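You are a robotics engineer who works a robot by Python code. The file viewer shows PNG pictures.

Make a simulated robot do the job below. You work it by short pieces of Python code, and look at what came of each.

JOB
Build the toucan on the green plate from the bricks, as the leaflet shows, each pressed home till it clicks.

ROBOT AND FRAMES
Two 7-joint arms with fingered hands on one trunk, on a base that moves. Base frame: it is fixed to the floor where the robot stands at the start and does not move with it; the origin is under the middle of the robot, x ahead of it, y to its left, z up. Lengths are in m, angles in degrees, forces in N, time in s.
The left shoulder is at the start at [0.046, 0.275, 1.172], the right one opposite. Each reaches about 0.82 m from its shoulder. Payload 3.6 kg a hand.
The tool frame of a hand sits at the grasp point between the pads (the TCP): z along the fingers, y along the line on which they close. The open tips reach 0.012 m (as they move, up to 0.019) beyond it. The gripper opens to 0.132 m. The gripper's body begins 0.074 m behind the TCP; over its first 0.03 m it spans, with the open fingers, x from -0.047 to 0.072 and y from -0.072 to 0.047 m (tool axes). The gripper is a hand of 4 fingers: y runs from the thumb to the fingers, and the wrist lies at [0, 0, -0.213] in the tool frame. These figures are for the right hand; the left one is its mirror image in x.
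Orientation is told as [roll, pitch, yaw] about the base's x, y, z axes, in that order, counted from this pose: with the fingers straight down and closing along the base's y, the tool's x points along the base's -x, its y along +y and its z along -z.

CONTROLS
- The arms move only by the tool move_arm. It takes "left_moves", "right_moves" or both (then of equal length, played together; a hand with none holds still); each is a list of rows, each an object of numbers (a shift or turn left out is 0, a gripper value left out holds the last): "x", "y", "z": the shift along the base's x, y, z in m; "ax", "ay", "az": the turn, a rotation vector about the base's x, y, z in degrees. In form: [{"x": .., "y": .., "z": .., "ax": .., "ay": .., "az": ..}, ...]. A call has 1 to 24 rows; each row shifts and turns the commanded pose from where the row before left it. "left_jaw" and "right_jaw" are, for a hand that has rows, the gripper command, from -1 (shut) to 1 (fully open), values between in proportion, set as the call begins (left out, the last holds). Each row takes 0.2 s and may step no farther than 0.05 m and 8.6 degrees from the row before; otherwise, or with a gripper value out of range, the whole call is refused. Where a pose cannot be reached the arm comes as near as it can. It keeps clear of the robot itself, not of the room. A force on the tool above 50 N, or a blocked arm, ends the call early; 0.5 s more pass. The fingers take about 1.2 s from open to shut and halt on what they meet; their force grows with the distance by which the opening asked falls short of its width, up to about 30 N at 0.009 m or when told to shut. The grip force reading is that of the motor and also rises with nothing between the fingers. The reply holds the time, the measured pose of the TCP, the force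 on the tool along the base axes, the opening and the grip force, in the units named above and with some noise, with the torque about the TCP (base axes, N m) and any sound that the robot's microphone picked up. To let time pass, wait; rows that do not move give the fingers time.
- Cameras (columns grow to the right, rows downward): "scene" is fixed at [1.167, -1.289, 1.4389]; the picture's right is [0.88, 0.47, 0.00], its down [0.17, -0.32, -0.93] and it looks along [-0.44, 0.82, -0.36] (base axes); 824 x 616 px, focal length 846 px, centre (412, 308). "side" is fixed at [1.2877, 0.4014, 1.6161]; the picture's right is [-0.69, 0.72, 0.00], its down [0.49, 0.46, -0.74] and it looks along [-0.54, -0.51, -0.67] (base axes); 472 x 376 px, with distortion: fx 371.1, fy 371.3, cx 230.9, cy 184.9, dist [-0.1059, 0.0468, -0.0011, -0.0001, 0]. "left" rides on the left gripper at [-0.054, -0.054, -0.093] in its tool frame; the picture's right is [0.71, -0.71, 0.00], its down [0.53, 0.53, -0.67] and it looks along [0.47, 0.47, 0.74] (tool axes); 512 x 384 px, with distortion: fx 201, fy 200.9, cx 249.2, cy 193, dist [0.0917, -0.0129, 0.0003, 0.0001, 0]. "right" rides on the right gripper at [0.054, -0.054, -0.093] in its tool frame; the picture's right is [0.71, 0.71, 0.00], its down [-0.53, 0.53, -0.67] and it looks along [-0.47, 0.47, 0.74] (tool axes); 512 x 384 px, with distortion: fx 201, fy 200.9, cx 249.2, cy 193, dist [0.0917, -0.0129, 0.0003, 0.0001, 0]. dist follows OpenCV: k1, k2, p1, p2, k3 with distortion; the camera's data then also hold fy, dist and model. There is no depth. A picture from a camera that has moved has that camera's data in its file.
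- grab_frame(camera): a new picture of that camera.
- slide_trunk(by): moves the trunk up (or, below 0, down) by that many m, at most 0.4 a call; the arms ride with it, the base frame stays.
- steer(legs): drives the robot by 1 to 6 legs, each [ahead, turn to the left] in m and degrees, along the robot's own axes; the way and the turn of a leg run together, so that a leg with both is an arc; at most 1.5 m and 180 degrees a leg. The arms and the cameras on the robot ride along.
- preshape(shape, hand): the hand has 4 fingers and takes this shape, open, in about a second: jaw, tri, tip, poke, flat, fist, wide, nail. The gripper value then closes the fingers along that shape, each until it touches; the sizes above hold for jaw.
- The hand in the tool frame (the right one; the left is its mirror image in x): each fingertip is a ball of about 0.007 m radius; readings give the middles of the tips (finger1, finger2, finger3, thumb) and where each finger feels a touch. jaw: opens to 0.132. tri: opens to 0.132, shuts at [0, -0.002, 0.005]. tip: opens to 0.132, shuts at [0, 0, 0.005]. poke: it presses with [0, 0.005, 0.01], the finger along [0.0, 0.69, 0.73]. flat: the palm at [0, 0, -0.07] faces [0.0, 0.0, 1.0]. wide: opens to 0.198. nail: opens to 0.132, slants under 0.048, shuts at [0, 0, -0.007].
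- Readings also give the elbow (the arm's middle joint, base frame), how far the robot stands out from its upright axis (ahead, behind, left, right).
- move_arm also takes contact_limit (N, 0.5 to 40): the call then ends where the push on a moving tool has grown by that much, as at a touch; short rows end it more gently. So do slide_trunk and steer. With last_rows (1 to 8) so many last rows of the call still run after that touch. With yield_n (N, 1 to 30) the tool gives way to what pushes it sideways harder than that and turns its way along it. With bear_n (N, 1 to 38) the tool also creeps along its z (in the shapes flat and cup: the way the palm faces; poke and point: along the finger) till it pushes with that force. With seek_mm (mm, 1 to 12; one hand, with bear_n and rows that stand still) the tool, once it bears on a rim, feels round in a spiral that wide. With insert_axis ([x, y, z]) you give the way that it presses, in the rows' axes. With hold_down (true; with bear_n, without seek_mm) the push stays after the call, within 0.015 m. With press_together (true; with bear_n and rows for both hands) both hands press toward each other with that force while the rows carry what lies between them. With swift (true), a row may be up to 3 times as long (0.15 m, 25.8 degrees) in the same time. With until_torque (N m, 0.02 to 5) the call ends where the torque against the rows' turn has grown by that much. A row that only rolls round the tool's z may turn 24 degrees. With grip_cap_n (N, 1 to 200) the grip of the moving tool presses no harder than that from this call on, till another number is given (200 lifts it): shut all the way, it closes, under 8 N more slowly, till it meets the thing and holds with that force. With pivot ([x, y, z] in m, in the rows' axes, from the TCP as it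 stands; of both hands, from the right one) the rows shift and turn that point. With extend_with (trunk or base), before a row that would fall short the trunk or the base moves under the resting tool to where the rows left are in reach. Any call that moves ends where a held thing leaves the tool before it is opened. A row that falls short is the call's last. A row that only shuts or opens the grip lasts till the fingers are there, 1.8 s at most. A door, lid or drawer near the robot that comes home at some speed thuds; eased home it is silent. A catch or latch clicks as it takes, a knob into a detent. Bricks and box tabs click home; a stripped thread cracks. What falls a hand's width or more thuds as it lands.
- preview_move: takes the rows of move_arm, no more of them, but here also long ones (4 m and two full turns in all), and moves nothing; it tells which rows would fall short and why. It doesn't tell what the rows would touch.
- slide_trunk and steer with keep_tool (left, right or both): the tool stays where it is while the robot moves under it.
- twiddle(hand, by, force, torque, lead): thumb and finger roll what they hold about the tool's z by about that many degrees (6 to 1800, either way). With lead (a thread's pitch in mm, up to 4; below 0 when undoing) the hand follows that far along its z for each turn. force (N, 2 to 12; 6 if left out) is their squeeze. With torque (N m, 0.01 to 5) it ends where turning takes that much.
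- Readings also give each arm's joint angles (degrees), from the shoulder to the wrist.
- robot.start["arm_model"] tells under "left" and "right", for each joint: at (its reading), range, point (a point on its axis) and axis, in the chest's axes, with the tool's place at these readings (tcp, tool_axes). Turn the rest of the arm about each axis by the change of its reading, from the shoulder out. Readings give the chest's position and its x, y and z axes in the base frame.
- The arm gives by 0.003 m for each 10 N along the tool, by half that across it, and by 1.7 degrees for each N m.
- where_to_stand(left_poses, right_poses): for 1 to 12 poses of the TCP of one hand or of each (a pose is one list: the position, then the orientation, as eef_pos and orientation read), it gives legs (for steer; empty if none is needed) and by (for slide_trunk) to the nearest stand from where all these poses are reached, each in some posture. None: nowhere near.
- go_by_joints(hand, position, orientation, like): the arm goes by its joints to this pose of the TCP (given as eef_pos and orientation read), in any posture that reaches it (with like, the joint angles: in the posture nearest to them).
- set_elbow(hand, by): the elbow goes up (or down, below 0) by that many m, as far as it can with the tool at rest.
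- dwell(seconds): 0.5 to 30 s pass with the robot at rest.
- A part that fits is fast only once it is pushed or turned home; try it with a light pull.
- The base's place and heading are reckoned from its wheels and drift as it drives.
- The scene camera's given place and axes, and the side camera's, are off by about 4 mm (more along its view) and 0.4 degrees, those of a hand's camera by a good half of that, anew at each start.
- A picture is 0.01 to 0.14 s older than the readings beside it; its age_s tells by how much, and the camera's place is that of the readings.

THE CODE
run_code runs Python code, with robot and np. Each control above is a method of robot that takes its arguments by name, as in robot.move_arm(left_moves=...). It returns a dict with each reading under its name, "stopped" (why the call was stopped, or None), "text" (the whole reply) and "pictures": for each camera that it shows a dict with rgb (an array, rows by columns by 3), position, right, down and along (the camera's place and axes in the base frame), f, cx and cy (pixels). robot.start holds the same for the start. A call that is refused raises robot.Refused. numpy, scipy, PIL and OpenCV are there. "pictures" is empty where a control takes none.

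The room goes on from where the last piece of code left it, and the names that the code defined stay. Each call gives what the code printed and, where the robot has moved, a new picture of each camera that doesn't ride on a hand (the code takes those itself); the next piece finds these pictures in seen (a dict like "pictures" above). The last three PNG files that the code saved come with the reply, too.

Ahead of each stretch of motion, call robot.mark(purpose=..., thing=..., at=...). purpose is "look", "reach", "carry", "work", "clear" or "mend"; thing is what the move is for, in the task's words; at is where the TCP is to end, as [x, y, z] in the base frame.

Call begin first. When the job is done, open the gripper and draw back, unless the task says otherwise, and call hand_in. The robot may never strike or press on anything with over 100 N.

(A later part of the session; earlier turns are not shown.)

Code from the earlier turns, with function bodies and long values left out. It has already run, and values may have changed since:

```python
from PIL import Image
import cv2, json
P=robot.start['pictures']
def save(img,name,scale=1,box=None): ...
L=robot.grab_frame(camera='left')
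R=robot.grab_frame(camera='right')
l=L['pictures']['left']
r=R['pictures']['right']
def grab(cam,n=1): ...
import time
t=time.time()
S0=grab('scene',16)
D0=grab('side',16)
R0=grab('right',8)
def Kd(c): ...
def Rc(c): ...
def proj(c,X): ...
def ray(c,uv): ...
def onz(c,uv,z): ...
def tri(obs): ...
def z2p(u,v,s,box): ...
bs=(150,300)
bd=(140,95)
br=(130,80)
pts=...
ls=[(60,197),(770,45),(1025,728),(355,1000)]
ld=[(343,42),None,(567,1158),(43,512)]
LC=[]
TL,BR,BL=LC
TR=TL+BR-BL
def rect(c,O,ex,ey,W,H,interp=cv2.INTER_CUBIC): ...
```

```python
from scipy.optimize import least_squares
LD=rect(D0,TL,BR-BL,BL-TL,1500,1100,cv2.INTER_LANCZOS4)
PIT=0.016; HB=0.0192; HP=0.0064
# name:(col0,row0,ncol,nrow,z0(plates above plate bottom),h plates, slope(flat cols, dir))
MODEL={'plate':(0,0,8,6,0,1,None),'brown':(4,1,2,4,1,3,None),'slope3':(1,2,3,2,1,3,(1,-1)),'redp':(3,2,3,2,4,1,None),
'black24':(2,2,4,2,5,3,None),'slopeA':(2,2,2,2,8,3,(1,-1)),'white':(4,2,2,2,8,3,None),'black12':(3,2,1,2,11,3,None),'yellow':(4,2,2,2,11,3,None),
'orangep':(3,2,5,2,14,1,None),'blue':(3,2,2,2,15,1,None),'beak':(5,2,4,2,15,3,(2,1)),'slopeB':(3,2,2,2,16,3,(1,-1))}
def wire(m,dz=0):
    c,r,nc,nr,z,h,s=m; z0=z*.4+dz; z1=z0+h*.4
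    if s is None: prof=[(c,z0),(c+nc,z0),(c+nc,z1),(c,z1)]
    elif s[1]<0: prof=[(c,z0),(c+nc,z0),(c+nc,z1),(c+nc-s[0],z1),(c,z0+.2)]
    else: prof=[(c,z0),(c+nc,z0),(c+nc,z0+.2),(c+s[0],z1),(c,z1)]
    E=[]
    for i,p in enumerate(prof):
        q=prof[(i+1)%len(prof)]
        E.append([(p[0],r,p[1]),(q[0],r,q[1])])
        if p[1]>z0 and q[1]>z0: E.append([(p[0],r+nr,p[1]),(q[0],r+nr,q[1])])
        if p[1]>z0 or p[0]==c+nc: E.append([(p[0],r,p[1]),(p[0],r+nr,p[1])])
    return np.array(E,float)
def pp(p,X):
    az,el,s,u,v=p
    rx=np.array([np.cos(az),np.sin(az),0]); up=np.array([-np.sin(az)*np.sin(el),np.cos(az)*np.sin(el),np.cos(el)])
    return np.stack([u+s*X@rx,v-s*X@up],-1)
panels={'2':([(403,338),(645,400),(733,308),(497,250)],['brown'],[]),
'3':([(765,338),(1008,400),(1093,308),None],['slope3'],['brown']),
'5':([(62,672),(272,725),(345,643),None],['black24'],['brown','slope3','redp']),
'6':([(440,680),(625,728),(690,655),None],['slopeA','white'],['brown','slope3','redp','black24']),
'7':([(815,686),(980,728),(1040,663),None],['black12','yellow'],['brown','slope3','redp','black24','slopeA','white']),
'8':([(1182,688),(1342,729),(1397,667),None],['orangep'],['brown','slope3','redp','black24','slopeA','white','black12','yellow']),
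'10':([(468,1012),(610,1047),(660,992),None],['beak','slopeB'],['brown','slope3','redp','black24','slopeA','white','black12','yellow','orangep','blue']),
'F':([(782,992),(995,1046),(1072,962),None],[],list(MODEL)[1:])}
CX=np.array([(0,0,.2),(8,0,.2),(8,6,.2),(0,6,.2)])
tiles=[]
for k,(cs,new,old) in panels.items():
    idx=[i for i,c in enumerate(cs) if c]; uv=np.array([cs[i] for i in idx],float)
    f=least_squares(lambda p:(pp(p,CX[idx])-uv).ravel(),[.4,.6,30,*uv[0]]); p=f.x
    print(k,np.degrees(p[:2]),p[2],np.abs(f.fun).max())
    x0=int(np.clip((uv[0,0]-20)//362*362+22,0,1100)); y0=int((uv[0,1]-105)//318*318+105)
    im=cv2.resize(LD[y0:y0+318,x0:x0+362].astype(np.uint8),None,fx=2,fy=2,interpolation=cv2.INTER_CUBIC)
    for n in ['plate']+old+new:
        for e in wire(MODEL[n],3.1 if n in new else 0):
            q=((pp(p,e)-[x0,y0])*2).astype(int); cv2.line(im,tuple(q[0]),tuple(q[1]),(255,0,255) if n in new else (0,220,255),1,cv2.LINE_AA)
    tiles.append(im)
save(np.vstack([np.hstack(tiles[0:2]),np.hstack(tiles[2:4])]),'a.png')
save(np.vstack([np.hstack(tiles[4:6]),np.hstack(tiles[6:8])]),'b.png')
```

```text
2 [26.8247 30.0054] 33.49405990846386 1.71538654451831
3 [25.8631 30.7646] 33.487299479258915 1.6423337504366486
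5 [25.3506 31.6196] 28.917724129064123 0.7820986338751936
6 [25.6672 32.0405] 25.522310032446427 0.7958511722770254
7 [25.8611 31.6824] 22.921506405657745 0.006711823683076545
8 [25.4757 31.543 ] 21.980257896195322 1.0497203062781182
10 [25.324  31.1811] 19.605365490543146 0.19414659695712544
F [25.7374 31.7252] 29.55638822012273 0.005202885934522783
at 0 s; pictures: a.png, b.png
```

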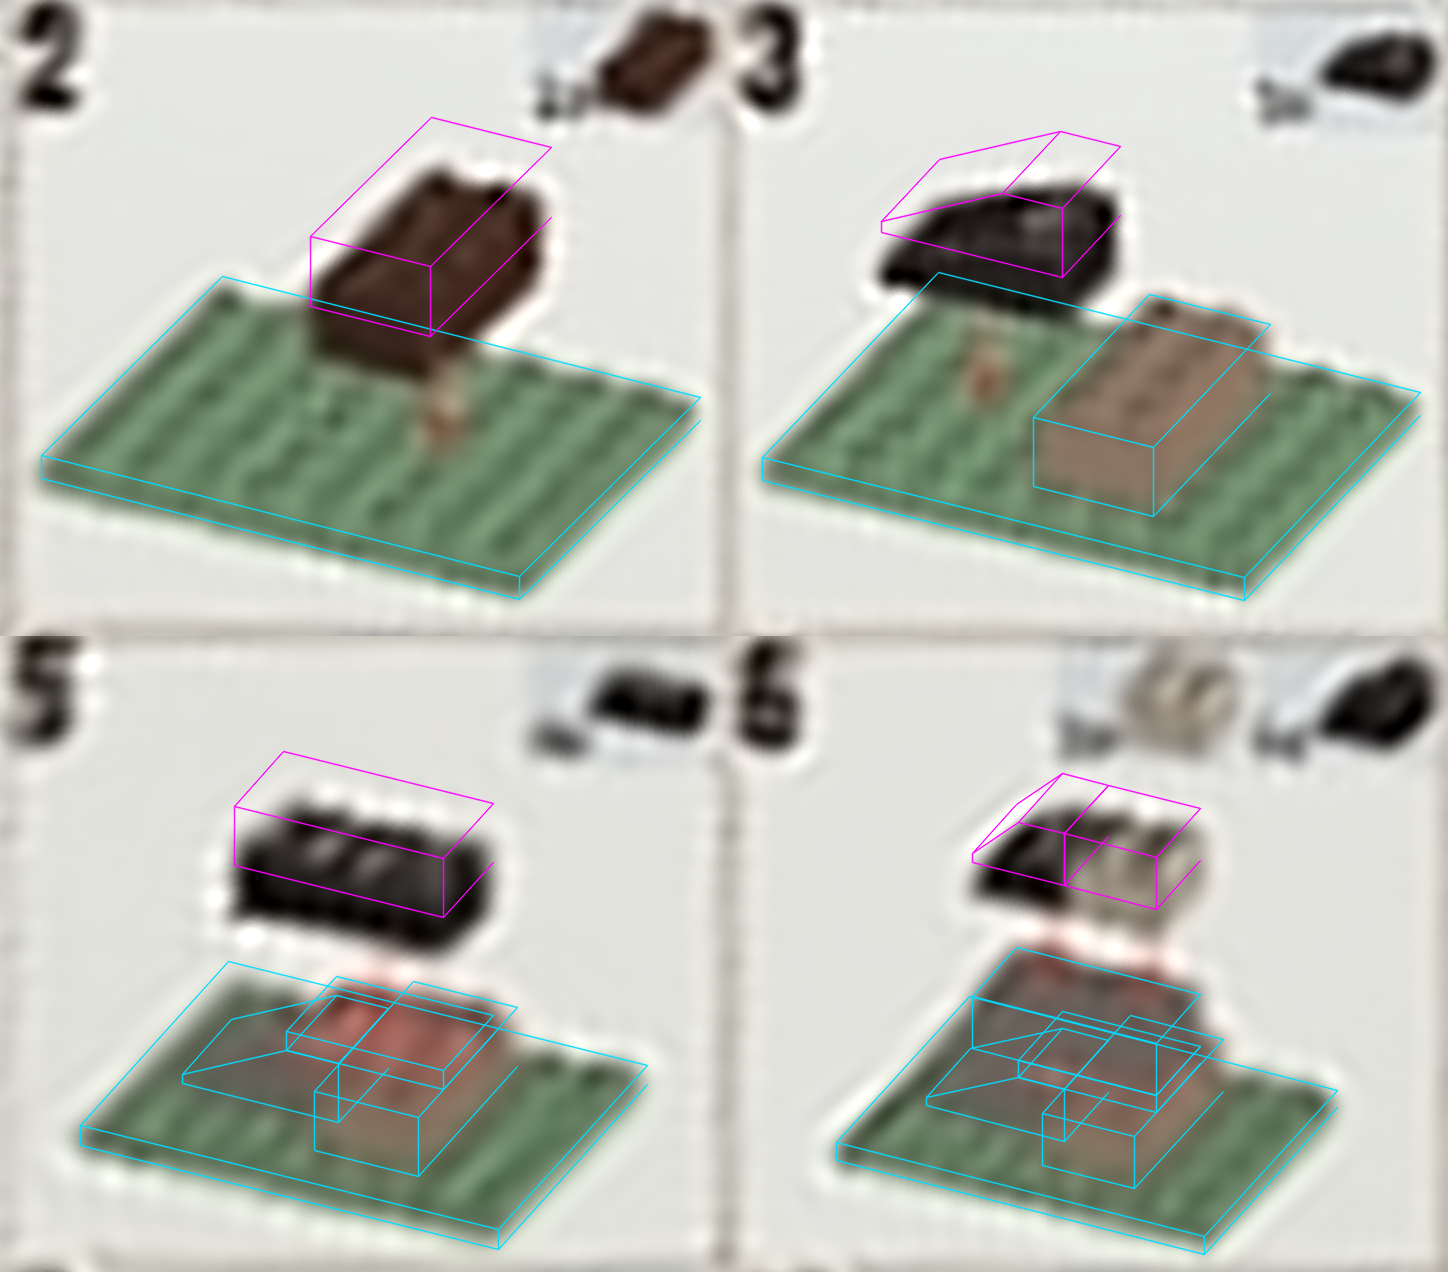

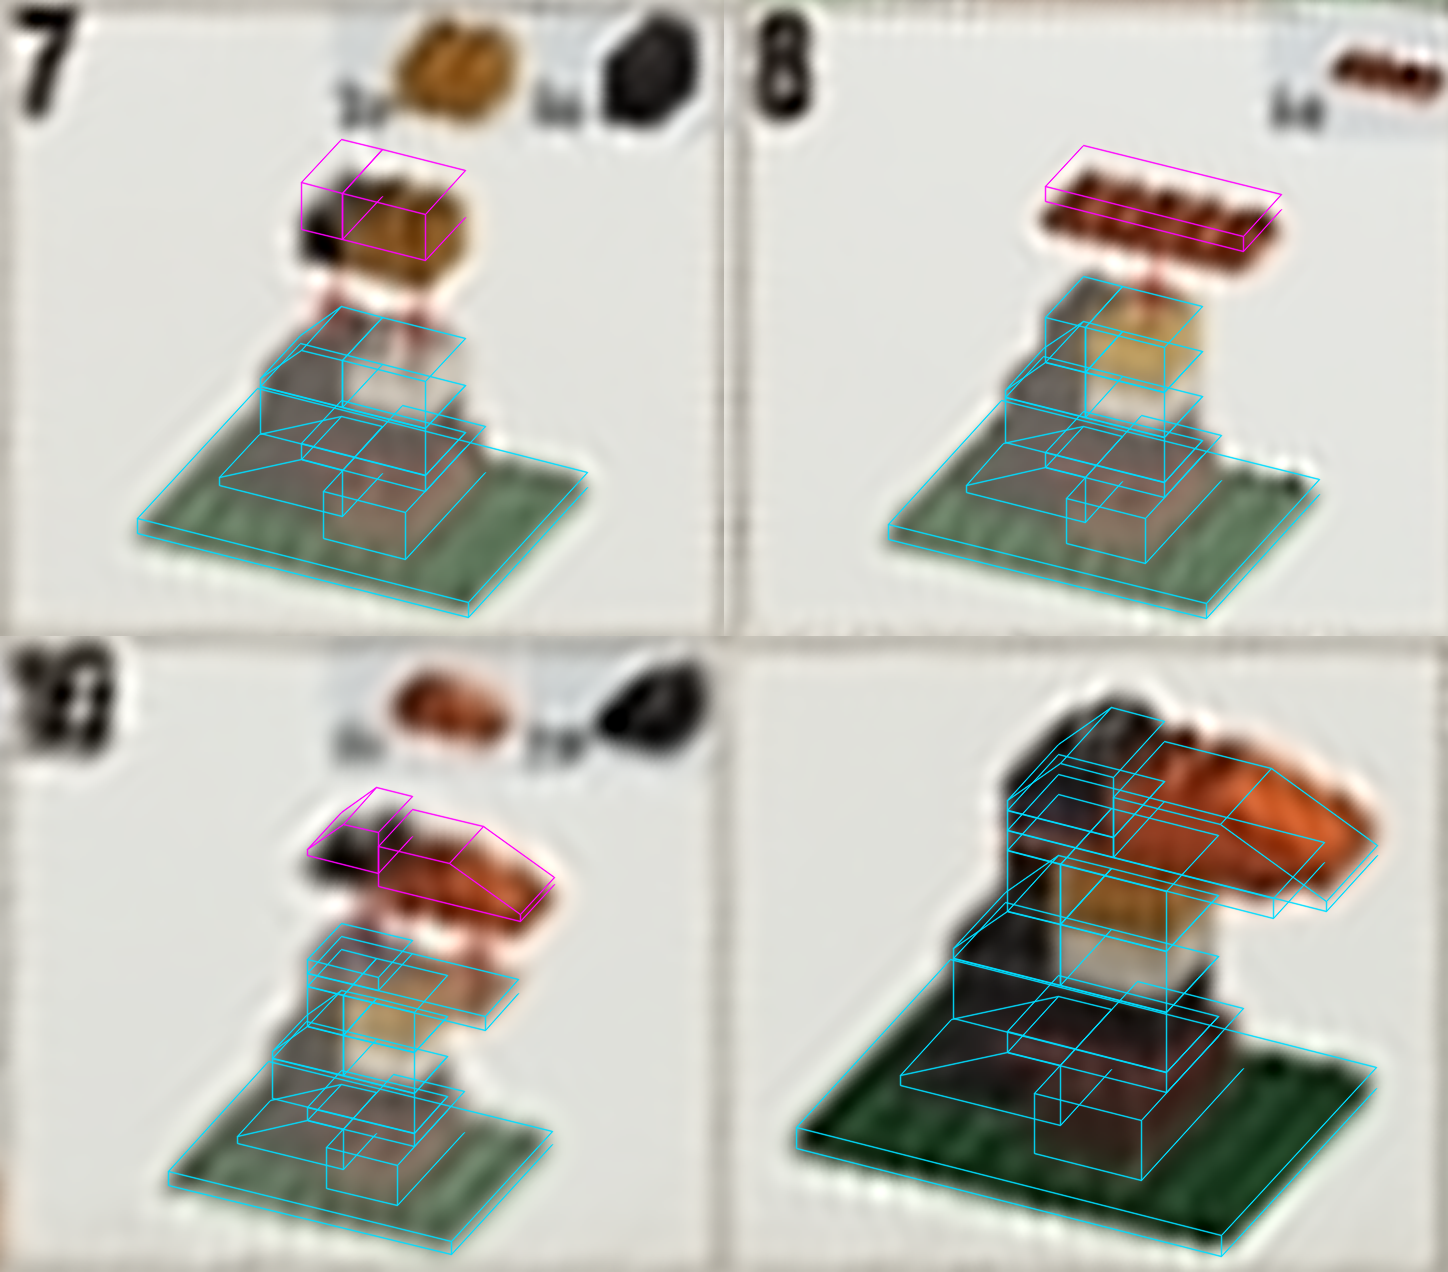

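```python
from scipy.spatial.transform import Rotation as Rot
from scipy.ndimage import map_coordinates, gaussian_filter
GEO=dict(gap=0.0002,sr=0.0047,si=0.0029,sh=0.0045,lip=0.0032)
# local frame: origin at bottom centre, x along the toucan (beak +x), y across
def shape(n):
    c,r,nc,nr,z,h,s=MODEL[n] if n in MODEL else (0,0,2,2,0,3,None)
    a=nc*PIT/2-GEO['gap']/2; b=nr*PIT/2-GEO['gap']/2; H=h*HP; lip=GEO['lip']
    cols=range(nc)
    if s is None: prof=[(-a,0),(a,0),(a,H),(-a,H)]
    elif s[1]<0: prof=[(-a,0),(a,0),(a,H),(nc*PIT/2-s[0]*PIT,H),(-a,lip)]; cols=range(nc-s[0],nc)
    else: prof=[(-a,0),(a,0),(a,lip),(-nc*PIT/2+s[0]*PIT,H),(-a,H)]; cols=range(s[0])
    studs=np.array([((i+.5-nc/2)*PIT,(j+.5-nr/2)*PIT,H) for i in cols for j in range(nr)])
    planes=[(0,1,0,b),(0,-1,0,b)]
    for i,p in enumerate(prof):
        q=prof[(i+1)%len(prof)]; nn=np.array([q[1]-p[1],-(q[0]-p[0])]); nn=nn/np.linalg.norm(nn)
        planes.append((nn[0],0,nn[1],nn@p))
    return dict(prof=prof,b=b,a=a,H=H,studs=studs,planes=np.array(planes))
def T(x=0,y=0,z=0,yaw=0,roll=0,pitch=0):
    M=np.eye(4); M[:3,:3]=Rot.from_euler('xyz',[roll,pitch,yaw],degrees=True).as_matrix(); M[:3,3]=(x,y,z); return M
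def Tv(v):
    M=np.eye(4); M[:3,:3]=Rot.from_rotvec(v[3:6]).as_matrix(); M[:3,3]=v[:3]; return M
def ap(M,X): return np.asarray(X)@M[:3,:3].T+M[:3,3]
inv=np.linalg.inv
def samples(n,step=0.002,studs=True,ns=14):
    s=shape(n); P=[];Tn=[];kind=[]; prof=s['prof']; b=s['b']
    def seg(p,q,k):
        p=np.array(p,float);q=np.array(q,float);L=np.linalg.norm(q-p); m=max(1,int(L/step))
        for t in (np.arange(m)+.5)/m: P.append(p+(q-p)*t);Tn.append((q-p)/L);kind.append(k)
    for i,p in enumerate(prof):
        q=prof[(i+1)%len(prof)]
        for y in(-b,b): seg((p[0],y,p[1]),(q[0],y,q[1]),3 if p[1]==0 and q[1]==0 else 0)
        seg((p[0],-b,p[1]),(p[0],b,p[1]),3 if p[1]==0 else 0)
    if studs:
        for c in s['studs']:
            for a in np.arange(ns)*2*np.pi/ns:
                for r,k in((GEO['sr'],1),(GEO['si'],2)):
                    P.append(c+[r*np.cos(a),r*np.sin(a),GEO['sh']]);Tn.append([-np.sin(a),np.cos(a),0]);kind.append(k)
    return np.array(P),np.array(Tn),np.array(kind)
def occluded(O,X,n,M,eps=0.0006):
    s=shape(n); Mi=inv(M); o=ap(Mi,O); x=ap(Mi,X); d=x-o; L=np.linalg.norm(d,axis=1); d=d/L[:,None]
    pl=s['planes']; den=d@pl[:,:3].T; num=pl[:,3]-0.00005-pl[:,:3]@o
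    with np.errstate(divide='ignore',invalid='ignore'): t=num/den
    tin=np.where(den<0,t,-1e9).max(1); tout=np.where(den>0,t,1e9).min(1)
    occ=(tin<tout)&(tin<L-eps)&(tout>0)
    A=d[:,0]**2+d[:,1]**2+1e-12
    with np.errstate(divide='ignore',invalid='ignore'):
        z1=(s['H']+GEO['sh']-0.00005-o[2])/d[:,2]; z0=(s['H']-o[2])/d[:,2]
    za=np.minimum(z0,z1); zb=np.maximum(z0,z1)
    for c in s['studs']:
        e=o[:2]-c[:2]; B=d[:,:2]@e; C=e@e-GEO['sr']**2; D=B*B-A*C; sq=np.sqrt(np.maximum(D,0))
        a=np.maximum((-B-sq)/A,za); b=np.minimum((-B+sq)/A,zb)
        occ|=(D>0)&(a<b)&(a<L-eps)
    return occ
def visible(c,items,others=(),**kw):
    out=[]
    for n,M in items:
        P,Tn,k=samples(n,**kw); X=ap(M,P); D=Tn@M[:3,:3].T
        ok=(X-c['position'])@np.array(c['along'])>0.02
        for n2,M2 in list(items)+list(others): ok&=~occluded(c['position'],X,n2,M2)
        uv=proj(c,X); h,w=c['rgb'].shape[:2]
        v=X-c['position']; ok&=(v@np.array(c['along']))/np.linalg.norm(v,axis=1)>0.5
        ok&=(uv[:,0]>4)&(uv[:,0]<w-5)&(uv[:,1]>4)&(uv[:,1]<h-5)
        if c.get('mask') is not None:
            ii=np.clip(np.round(uv).astype(int),0,[w-1,h-1]); ok&=~c['mask'][ii[:,1],ii[:,0]]
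        out.append((X[ok],D[ok],k[ok]))
    return [np.concatenate(a) for a in zip(*out)]
def search(c,X,D,rng):
    uv=proj(c,X); t=proj(c,X+D*1e-4)-uv; t/=np.linalg.norm(t,axis=1)[:,None]+1e-12; nrm=np.c_[-t[:,1],t[:,0]]
    if 'g' not in c: c['g']=[gaussian_filter(np.sqrt(np.asarray(c['rgb'][...,i],float)+8)*16,0.5) for i in range(3)]
    s=np.arange(-rng-.5,rng+.51,.25); pr=0
    for o in(-.6,0,.6):
        q=uv[:,None]+s[None,:,None]*nrm[:,None]+o*t[:,None]
        pr=pr+np.stack([map_coordinates(g,[q[...,1],q[...,0]],order=3,prefilter=False) for g in c['g']],-1)/3
    G=np.linalg.norm(pr[:,4:]-pr[:,:-4],axis=-1); s=s[2:-2]
    pk=np.zeros_like(G,bool); pk[:,1:-1]=(G[:,1:-1]>=G[:,2:])&(G[:,1:-1]>G[:,:-2])
    sc=np.where(pk,G*np.exp(-.5*(s/(rng*.7))**2),0); i=np.clip(sc.argmax(1),1,len(s)-2); r=np.arange(len(X))
    a,b,cc=G[r,i-1],G[r,i],G[r,i+1]; off=s[i]+.25*np.clip(.5*(a-cc)/(a-2*b+cc-1e-9),-.5,.5)
    w=np.where(sc.max(1)>0,np.clip((b-3)/15,0,1),0)
    return uv+off[:,None]*nrm,nrm,w
def fit(cams,items,dof=(0,1,5),rngs=(4,3,2,1.5,1.5),others=(),kinds=(0,1,2,3),centre=None,**kw):
    """rigid correction of items; returns D (4x4, world), rms, n"""
    Dm=np.eye(4); c0=np.mean([M[:3,3] for n,M in items],0) if centre is None else centre; C=T(*c0); dof=list(dof)
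    def mk(p):
        v=np.zeros(6); v[dof]=p; v[:3]*=1e-3; v[3:]*=np.pi/180; return C@Tv(v)@inv(C)
    for rng in rngs:
        it=[(n,Dm@M) for n,M in items]; obs=[]
        for c in cams:
            X,D,k=visible(c,it,others,**kw); m=np.isin(k,kinds); X,D=X[m],D[m]
            if len(X): obs.append((c,X)+search(c,X,D,rng))
        def res(p):
            M=mk(p); return np.concatenate([((proj(c,ap(M,X))-q)*nn).sum(1)*w for c,X,q,nn,w in obs]+[p*0.02])
        f=least_squares(res,np.zeros(len(dof)),loss='cauchy',f_scale=max(.35,rng/4)); Dm=mk(f.x)@Dm
    W=np.concatenate([o[4] for o in obs]); return Dm,float(np.sqrt(np.median(f.fun[:len(W)][W>.5]**2))*1.48),int((W>.5).sum())
def overlay(c,items,others=(),scale=6,pad=12,box=None,size=None,dots=True,**kw):
    X,D,k=visible(c,items,others,**kw); uv=proj(c,X); h,w=c['rgb'].shape[:2]
    if box is None:
        m=(uv.min(0)+uv.max(0))/2; r=(uv.max(0)-uv.min(0)).max()/2+pad; box=[int(m[0]-r),int(m[1]-r),int(m[0]-r)+int(2*r),int(m[1]-r)+int(2*r)]
    if size: scale=size/(box[2]-box[0])
    im=Image.fromarray(np.clip(c['rgb'],0,255).astype(np.uint8)).crop(box); im=np.array(im.resize((int(round(im.width*scale)),int(round(im.height*scale))),Image.BICUBIC))
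    if dots:
        for p,kk in zip((uv+.5-box[:2])*scale-.5,k): cv2.circle(im,(int(p[0]*16),int(p[1]*16)),16,(255,0,255) if kk in(0,3) else (0,255,255),-1,cv2.LINE_AA,4)
    return im
def grid(t,n):
    t=list(t)+[np.zeros_like(t[0])]*((-len(t))%n); return np.vstack([np.hstack(t[i:i+n]) for i in range(0,len(t),n)])
def xyy(M): return np.r_[M[:3,3],np.degrees(np.arctan2(M[1,0],M[0,0]))]
ZB=0.866
# bottom corners clicked in the scene picture (zoomed 3x)
clk={'yellow':[(165,332),(205,353),(258,329)],'blue':[(304,299),(369,299),(377,270)],'redp':[(399,326),(417,352),(509,335)],
'beak':[(401,236),(478,274),(526,255)],'orangep':[(595,270),(736,301),(762,275)],'brown':[(625,165),(642,203),(699,200)],
'black12':[(749,144),(806,142)],'s_far':[(858,113)],'s_near':[(497,205),(539,194)],'slope3':[(1108,245),(1143,265),(1219,246)],
'red22':[(467,460),(508,484),(567,461)],'white':[(574,513),(627,537),(678,510)],'black24':[(376,503),(423,583),(496,566)],'plate':[(871,162),(1005,248)]}
for k,v in clk.items():
    X=onz(S0,[z2p(*a,3,bs) for a in v],ZB+0.002); d=np.diff(X,axis=0)
    print(k,X[:,:2].round(4).tolist(),np.linalg.norm(d,axis=1).round(4),np.degrees(np.arctan2(d[:,1],d[:,0])).round(1))
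```

```text
yellow [[0.4074, -0.483], [0.4377, -0.4903], [0.4444, -0.46]] [0.0311 0.031 ] [-13.6  77.4]
blue [[0.4445, -0.4252], [0.4724, -0.4104], [0.4571, -0.3833]] [0.0316 0.0312] [ 27.9 119.4]
redp [[0.5018, -0.4263], [0.5244, -0.4433], [0.553, -0.4094]] [0.0283 0.0444] [-37.   49.9]
beak [[0.4449, -0.3462], [0.504, -0.3634], [0.5134, -0.3346]] [0.0616 0.0303] [-16.2  72. ]
orangep [[0.553, -0.3326], [0.6311, -0.3289], [0.629, -0.2986]] [0.0782 0.0304] [ 2.7 93.9]
brown [[0.5005, -0.2175], [0.5335, -0.2547], [0.5582, -0.2375]] [0.0497 0.0301] [-48.4  34.9]
black12 [[0.5466, -0.1614], [0.5733, -0.1442]] [0.0317] [32.8]
s_far [[0.5806, -0.0941]] [] []
s_near [[0.4675, -0.2924], [0.4795, -0.2707]] [0.0249] [61.1]
slope3 [[0.7683, -0.187], [0.7919, -0.2], [0.8185, -0.1618]] [0.027  0.0465] [-28.8  55.2]
red22 [[0.6001, -0.5124], [0.6266, -0.5204], [0.6387, -0.493]] [0.0277 0.03  ] [-16.9  66.3]
white [[0.6635, -0.5266], [0.6924, -0.5318], [0.7006, -0.5044]] [0.0293 0.0286] [-10.3  73.4]
black24 [[0.5862, -0.5588], [0.6381, -0.598], [0.657, -0.5745]] [0.0651 0.0302] [-37.1  51.4]
plate [[0.617, -0.1515], [0.7234, -0.2146]] [0.1238] [-30.7]
at 0 s; pictures: none, as the robot has not moved
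```

```python
init={'yellow':(0.4259,-0.4715,-13),'blue':(0.4508,-0.4043,28),'redp':(0.5274,-0.4179,50),'beak':(0.4792,-0.3404,-17),'orangep':(0.591,-0.3156,3),
'brown':(0.5275,-0.2199,35),'black12':(0.5557,-0.146,-57),'slopeA':(0.5593,-0.0864,-65),'slopeB':(0.457,-0.2746,55),'slope3':(0.7934,-0.1744,-123),
'red22':(0.6194,-0.5027,-20),'white':(0.682,-0.5155,-13),'black24':(0.6216,-0.5667,-37),'plate':(0.695,-0.142,-31)}
PS={k:T(v[0],v[1],ZB+0.002,v[2]) for k,v in init.items()}
tiles=[]
for k in PS:
    oth=[(n,M) for n,M in PS.items() if n!=k]
    D,r,n=fit([S0],[(k,PS[k])],others=oth,kinds=(0,1,3),rngs=(3,2,2,1.5,1.5)); PS[k]=D@PS[k]; print(k,xyy(PS[k]),round(r,2),n)
    tiles.append(overlay(S0,[(k,PS[k])],oth,size=320,pad=6))
save(grid(tiles,5),'a.png')
save(overlay(D0,list(PS.items()),box=[140,95,310,230],scale=8,studs=False),'b.png')
save(overlay(R0,list(PS.items()),box=[130,80,330,300],scale=6,studs=False),'c.png')
```

```text
yellow [  0.4293  -0.4758   0.868  -11.7356] 0.78 154
blue [ 0.4535 -0.4063  0.868  29.6508] 0.55 142
redp [ 0.5285 -0.4199  0.868  48.1455] 0.58 175
beak [  0.4786  -0.3406   0.868  -16.4559] 0.58 184
orangep [ 0.5946 -0.3168  0.868   2.1677] 0.45 234
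brown [ 0.5296 -0.2205  0.868  33.9052] 0.63 197
black12 [  0.5578  -0.1494   0.868  -56.7786] 0.39 90
slopeA [  0.5609  -0.0973   0.868  -51.5051] 0.52 90
slopeB [ 0.4608 -0.2796  0.868  53.321 ] 0.59 98
slope3 [   0.7929   -0.1719    0.868  -125.678 ] 0.56 152
red22 [  0.621   -0.5029   0.868  -23.1061] 0.75 145
white [  0.6818  -0.5148   0.868  -11.8513] 0.36 119
black24 [  0.6229  -0.5676   0.868  -36.7133] 0.49 234
plate [  0.6977  -0.1452   0.868  -30.6409] 0.56 752
at 0 s; pictures: a.png, b.png, c.png
```

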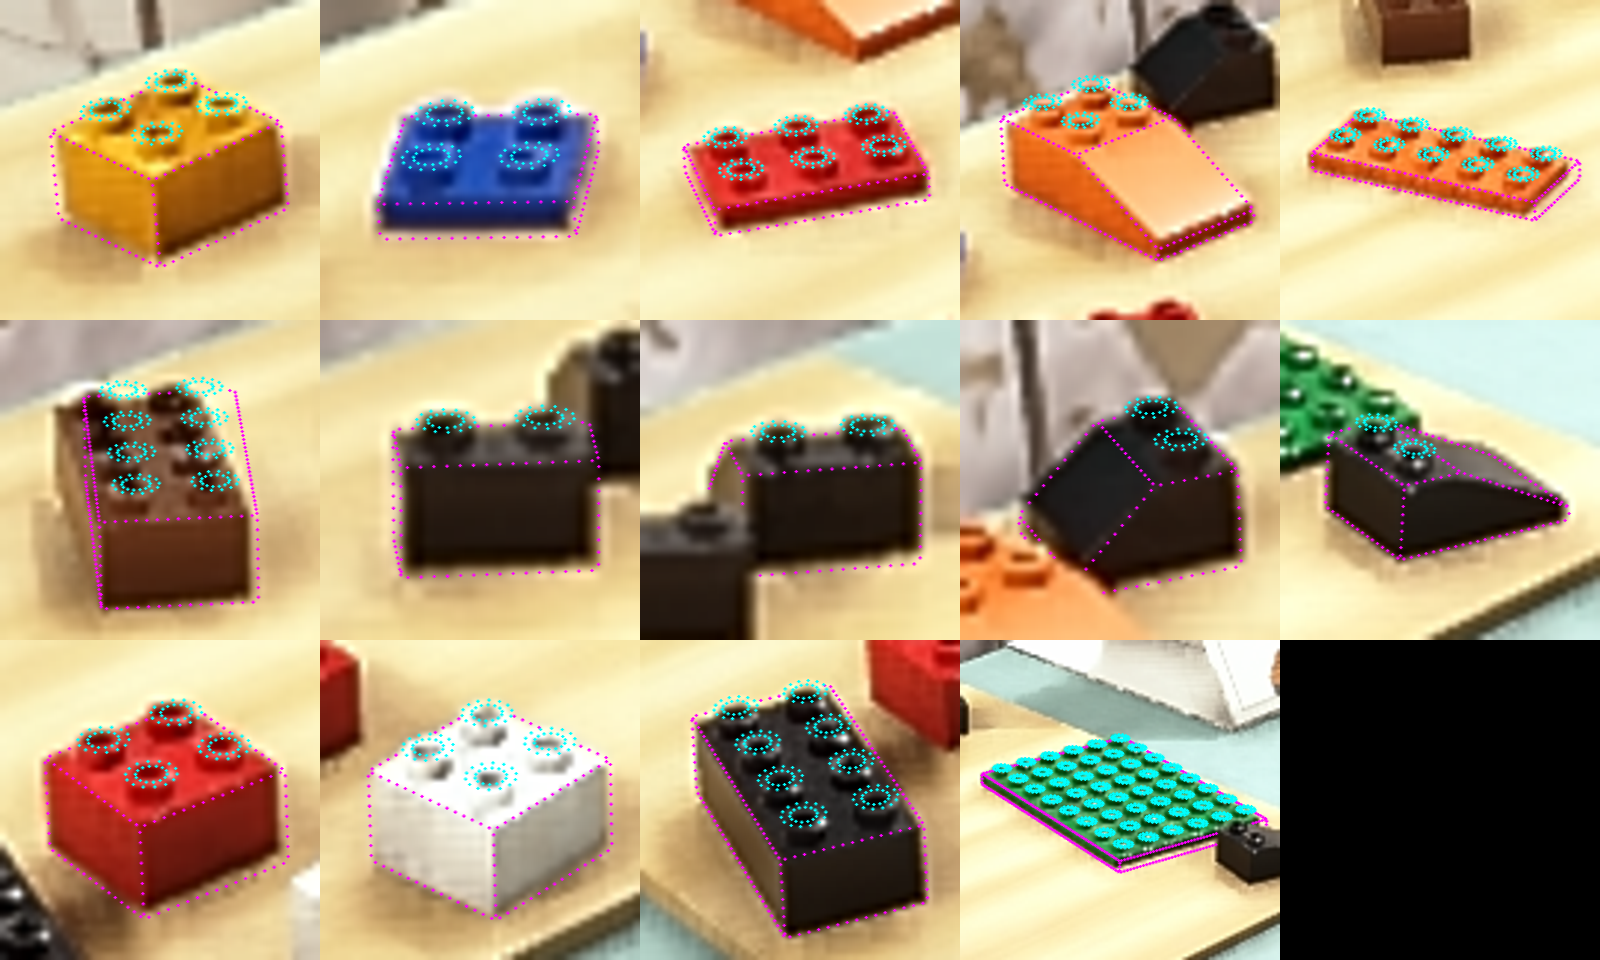

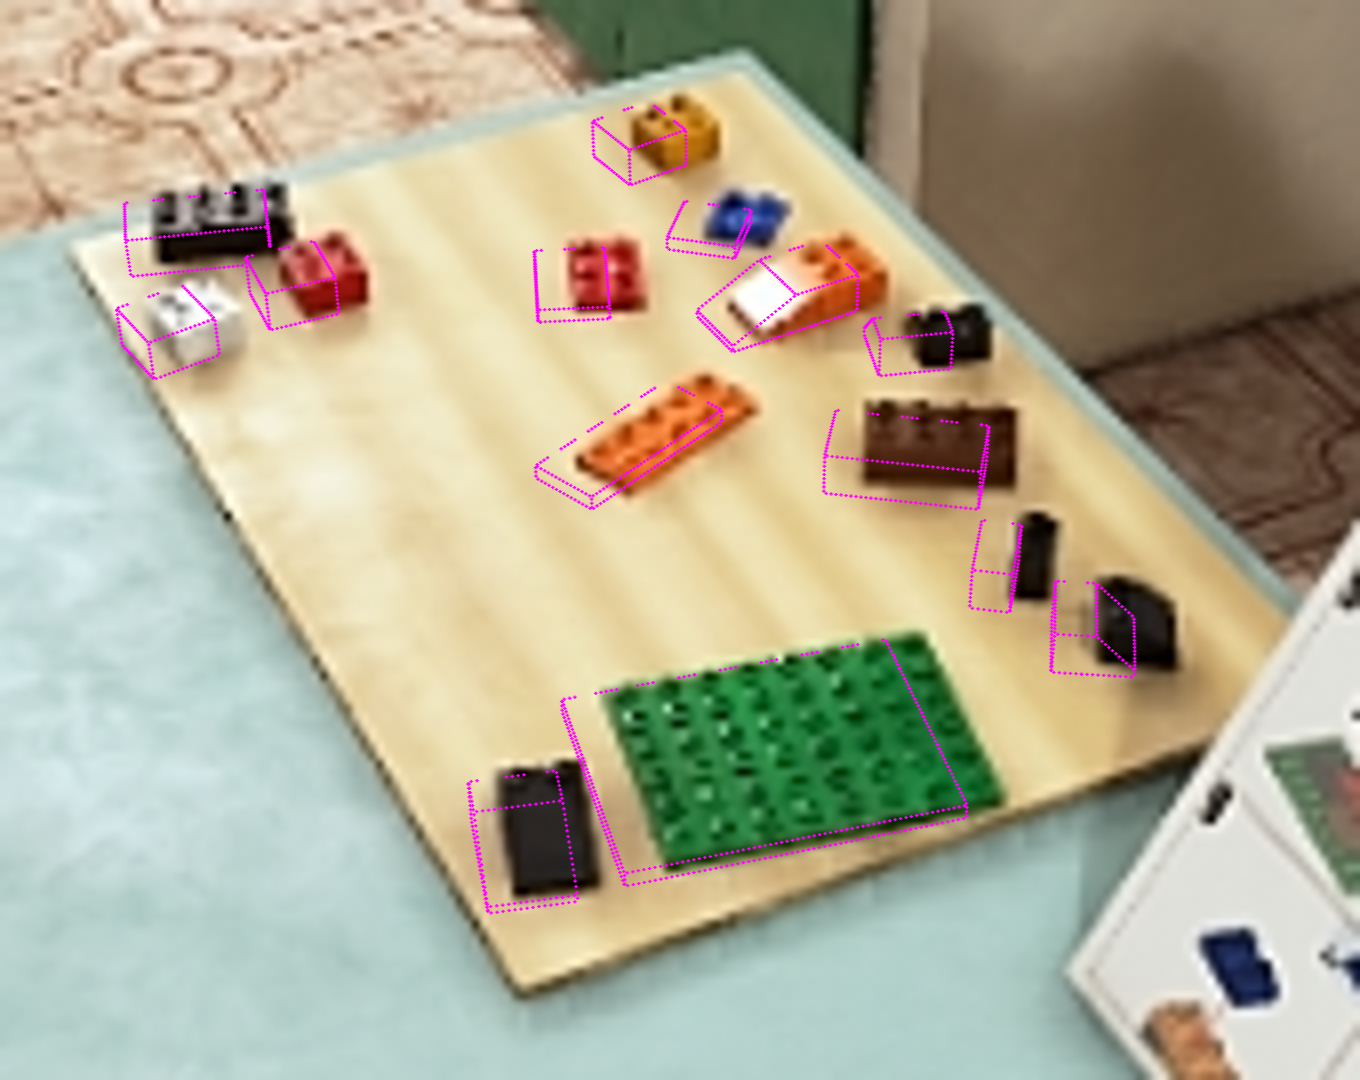

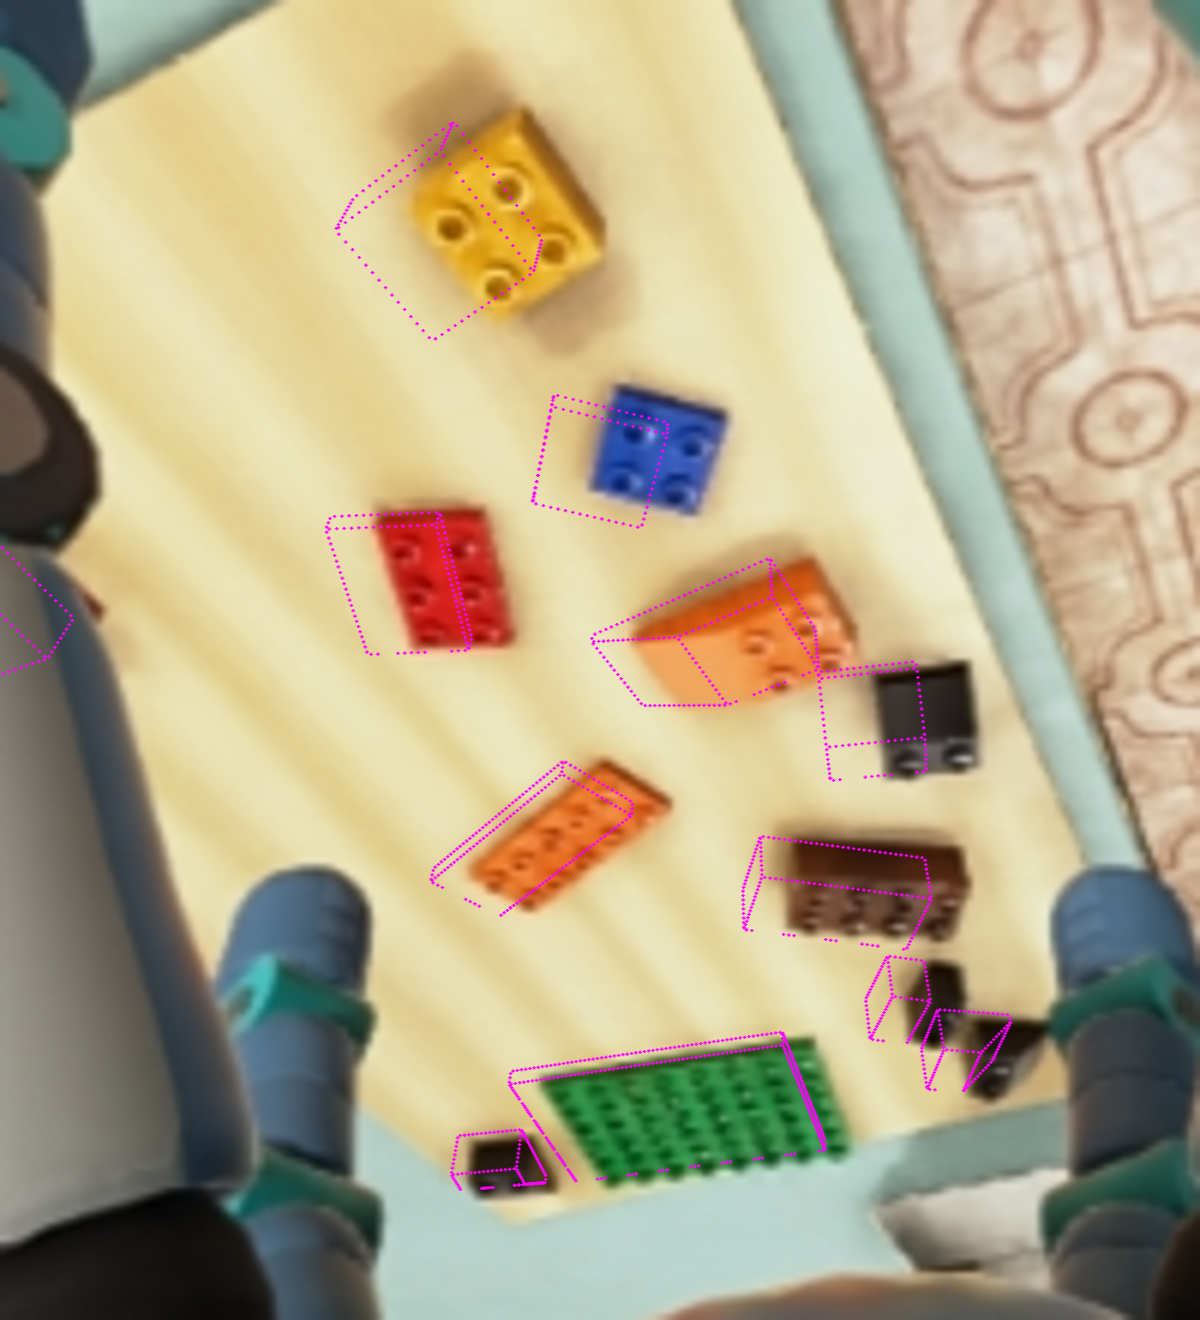

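```python
def camT(c):
    M=np.eye(4); M[:3,:3]=Rc(c).T; M[:3,3]=c['position']; return M
def withT(c,M):
    d=dict(c); d['position']=M[:3,3].copy(); d['right'],d['down'],d['along']=M[:3,0].copy(),M[:3,1].copy(),M[:3,2].copy(); return d
def setpitch(p):
    global PIT,HP,HB
    PIT=p;HP=p*.4;HB=p*1.2; GEO.update(sr=.3*p,si=.19*p,sh=.21*p,lip=.2*p,gap=.0003)
setpitch(0.0154)
def fingermask(c,polys):
    m=np.zeros(c['rgb'].shape[:2],np.uint8)
    for p in polys: cv2.fillPoly(m,[np.array(p,np.int32)],1)
    return m>0
R0['mask']=fingermask(R0,[[(60,50),(150,50),(152,170),(175,220),(196,220),(196,300),(300,300),(302,222),(325,222),(350,50),(512,50),(512,384),(0,384),(0,50)]])
ZB=0.864
PW={k:T(M[0,3]-0.0095,M[1,3]+0.008,ZB,xyy(M)[3]) for k,M in PS.items()}
PW['brown']=T(PW['brown'][0,3]-.002,PW['brown'][1,3],ZB,40)
for c in (S0,D0,R0): search(c,np.array([[.5,-.3,.87]]),np.array([[1.,0,0]]),1)
cams0=[S0,D0,R0]
def camcorr(c,v): return withT(c,camT(c)@Tv(np.r_[v[:3]*1e-3,np.radians(v[3:6])]))
CV=np.zeros((3,6))
# coarse per-camera alignment through the clicked points
def BA(rngs,free=True):
    global CV,ZB,PW
    names=list(PW)
    for rng in rngs:
        obs=[]
        for ci,c0 in enumerate(cams0):
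            c=camcorr(c0,CV[ci])
            for bi,k in enumerate(names):
                X,D,kd=visible(c,[(k,PW[k])],[(n,M) for n,M in PW.items() if n!=k],studs=False,step=0.003)
                if k=='slope3': m=X[:,2]<ZB+0.004; X,D=X[m],D[m]
                if len(X)<3: continue
                q,nn,w=search(c,X,D,rng); obs.append((ci,bi,ap(inv(PW[k]),X),q,nn,w))
        p0=np.r_[CV.ravel(),ZB*1e3,0,np.concatenate([[PW[k][0,3]*1e3,PW[k][1,3]*1e3,xyy(PW[k])[3]] for k in names])]
        sig=np.array([[4,4,6,.4,.4,.4],[4,4,6,.4,.4,.4],[2,2,2,.3,.3,.3]])
        def res(p):
            cs=[camcorr(c,p[6*i:6*i+6]) for i,c in enumerate(cams0)]; s=1+p[19]/100
            Ms=[T(p[20+3*i]/1e3,p[21+3*i]/1e3,p[18]/1e3,p[22+3*i]) for i in range(len(names))]
            r=np.concatenate([((proj(cs[ci],ap(Ms[bi],Xl*s))-q)*nn).sum(1)*w for ci,bi,Xl,q,nn,w in obs]); f=max(.4,rng/4)
            r=np.sign(r)*np.sqrt(np.log1p((r/f)**2))
            return np.r_[r,p[:18]/sig.ravel()*1.5,(p[19:]-p0[19:])*(.05 if free else 20)]
        f=least_squares(res,p0,max_nfev=8); p=f.x; CV=p[:18].reshape(3,6); ZB=p[18]/1e3; setpitch(PIT*(1+p[19]/100))
        PW={k:T(p[20+3*i]/1e3,p[21+3*i]/1e3,ZB,p[22+3*i]) for i,k in enumerate(names)}
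        print(rng,round(f.cost,1),round(ZB,4),round(PIT,5))
BA([5,4,3],False); BA([3,2,2,1.5,1.5]); print(CV)
for k in PW: print(k,xyy(PW[k]))
cs=[camcorr(c,v) for c,v in zip(cams0,CV)]
save(grid([overlay(cs[0],[(k,PW[k])],list(PW.items()),size=320,pad=6) for k in PW],5),'a.png')
save(overlay(cs[1],list(PW.items()),box=[140,95,310,230],scale=8,studs=False),'b.png')
save(overlay(cs[2],list(PW.items()),box=[130,80,330,300],scale=6),'c.png')
```

```text
5 878.4 0.8685 0.01541
4 768.4 0.8695 0.01541
3 870.8 0.8699 0.01543
3 606.6 0.866 0.01574
2 761.5 0.8661 0.01572
2 742.9 0.8662 0.01572
1.5 709.8 0.8666 0.0157
1.5 697.1 0.8667 0.01569
[[-3.2397 -3.8265 -3.4997  0.0156 -0.1469  0.2701]
 [ 1.3468  1.6824  1.5023  0.0169 -0.0546 -0.0406]
 [-0.5604  0.0519  0.8599  0.4451  0.1172 -0.044 ]]
yellow [  0.4132  -0.4681   0.8667 -12.8615]
blue [ 0.4374 -0.3986  0.8667 28.9481]
redp [ 0.5148 -0.4125  0.8667 49.184 ]
beak [  0.4658  -0.3341   0.8667 -16.1322]
orangep [ 0.5798 -0.3105  0.8667  1.7285]
brown [ 0.5138 -0.2158  0.8667 40.0423]
black12 [  0.5447  -0.1402   0.8667 -55.4584]
slopeA [  0.5471  -0.0867   0.8667 -48.8345]
slopeB [ 0.4456 -0.2698  0.8667 54.9668]
slope3 [   0.7839   -0.1674    0.8667 -126.3034]
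red22 [  0.6075  -0.4971   0.8667 -21.3345]
white [  0.6708  -0.5106   0.8667 -11.8307]
black24 [  0.6113  -0.5643   0.8667 -36.3341]
plate [  0.6842  -0.1376   0.8667 -30.7931]
at 0 s; pictures: a.png, b.png, c.png
```

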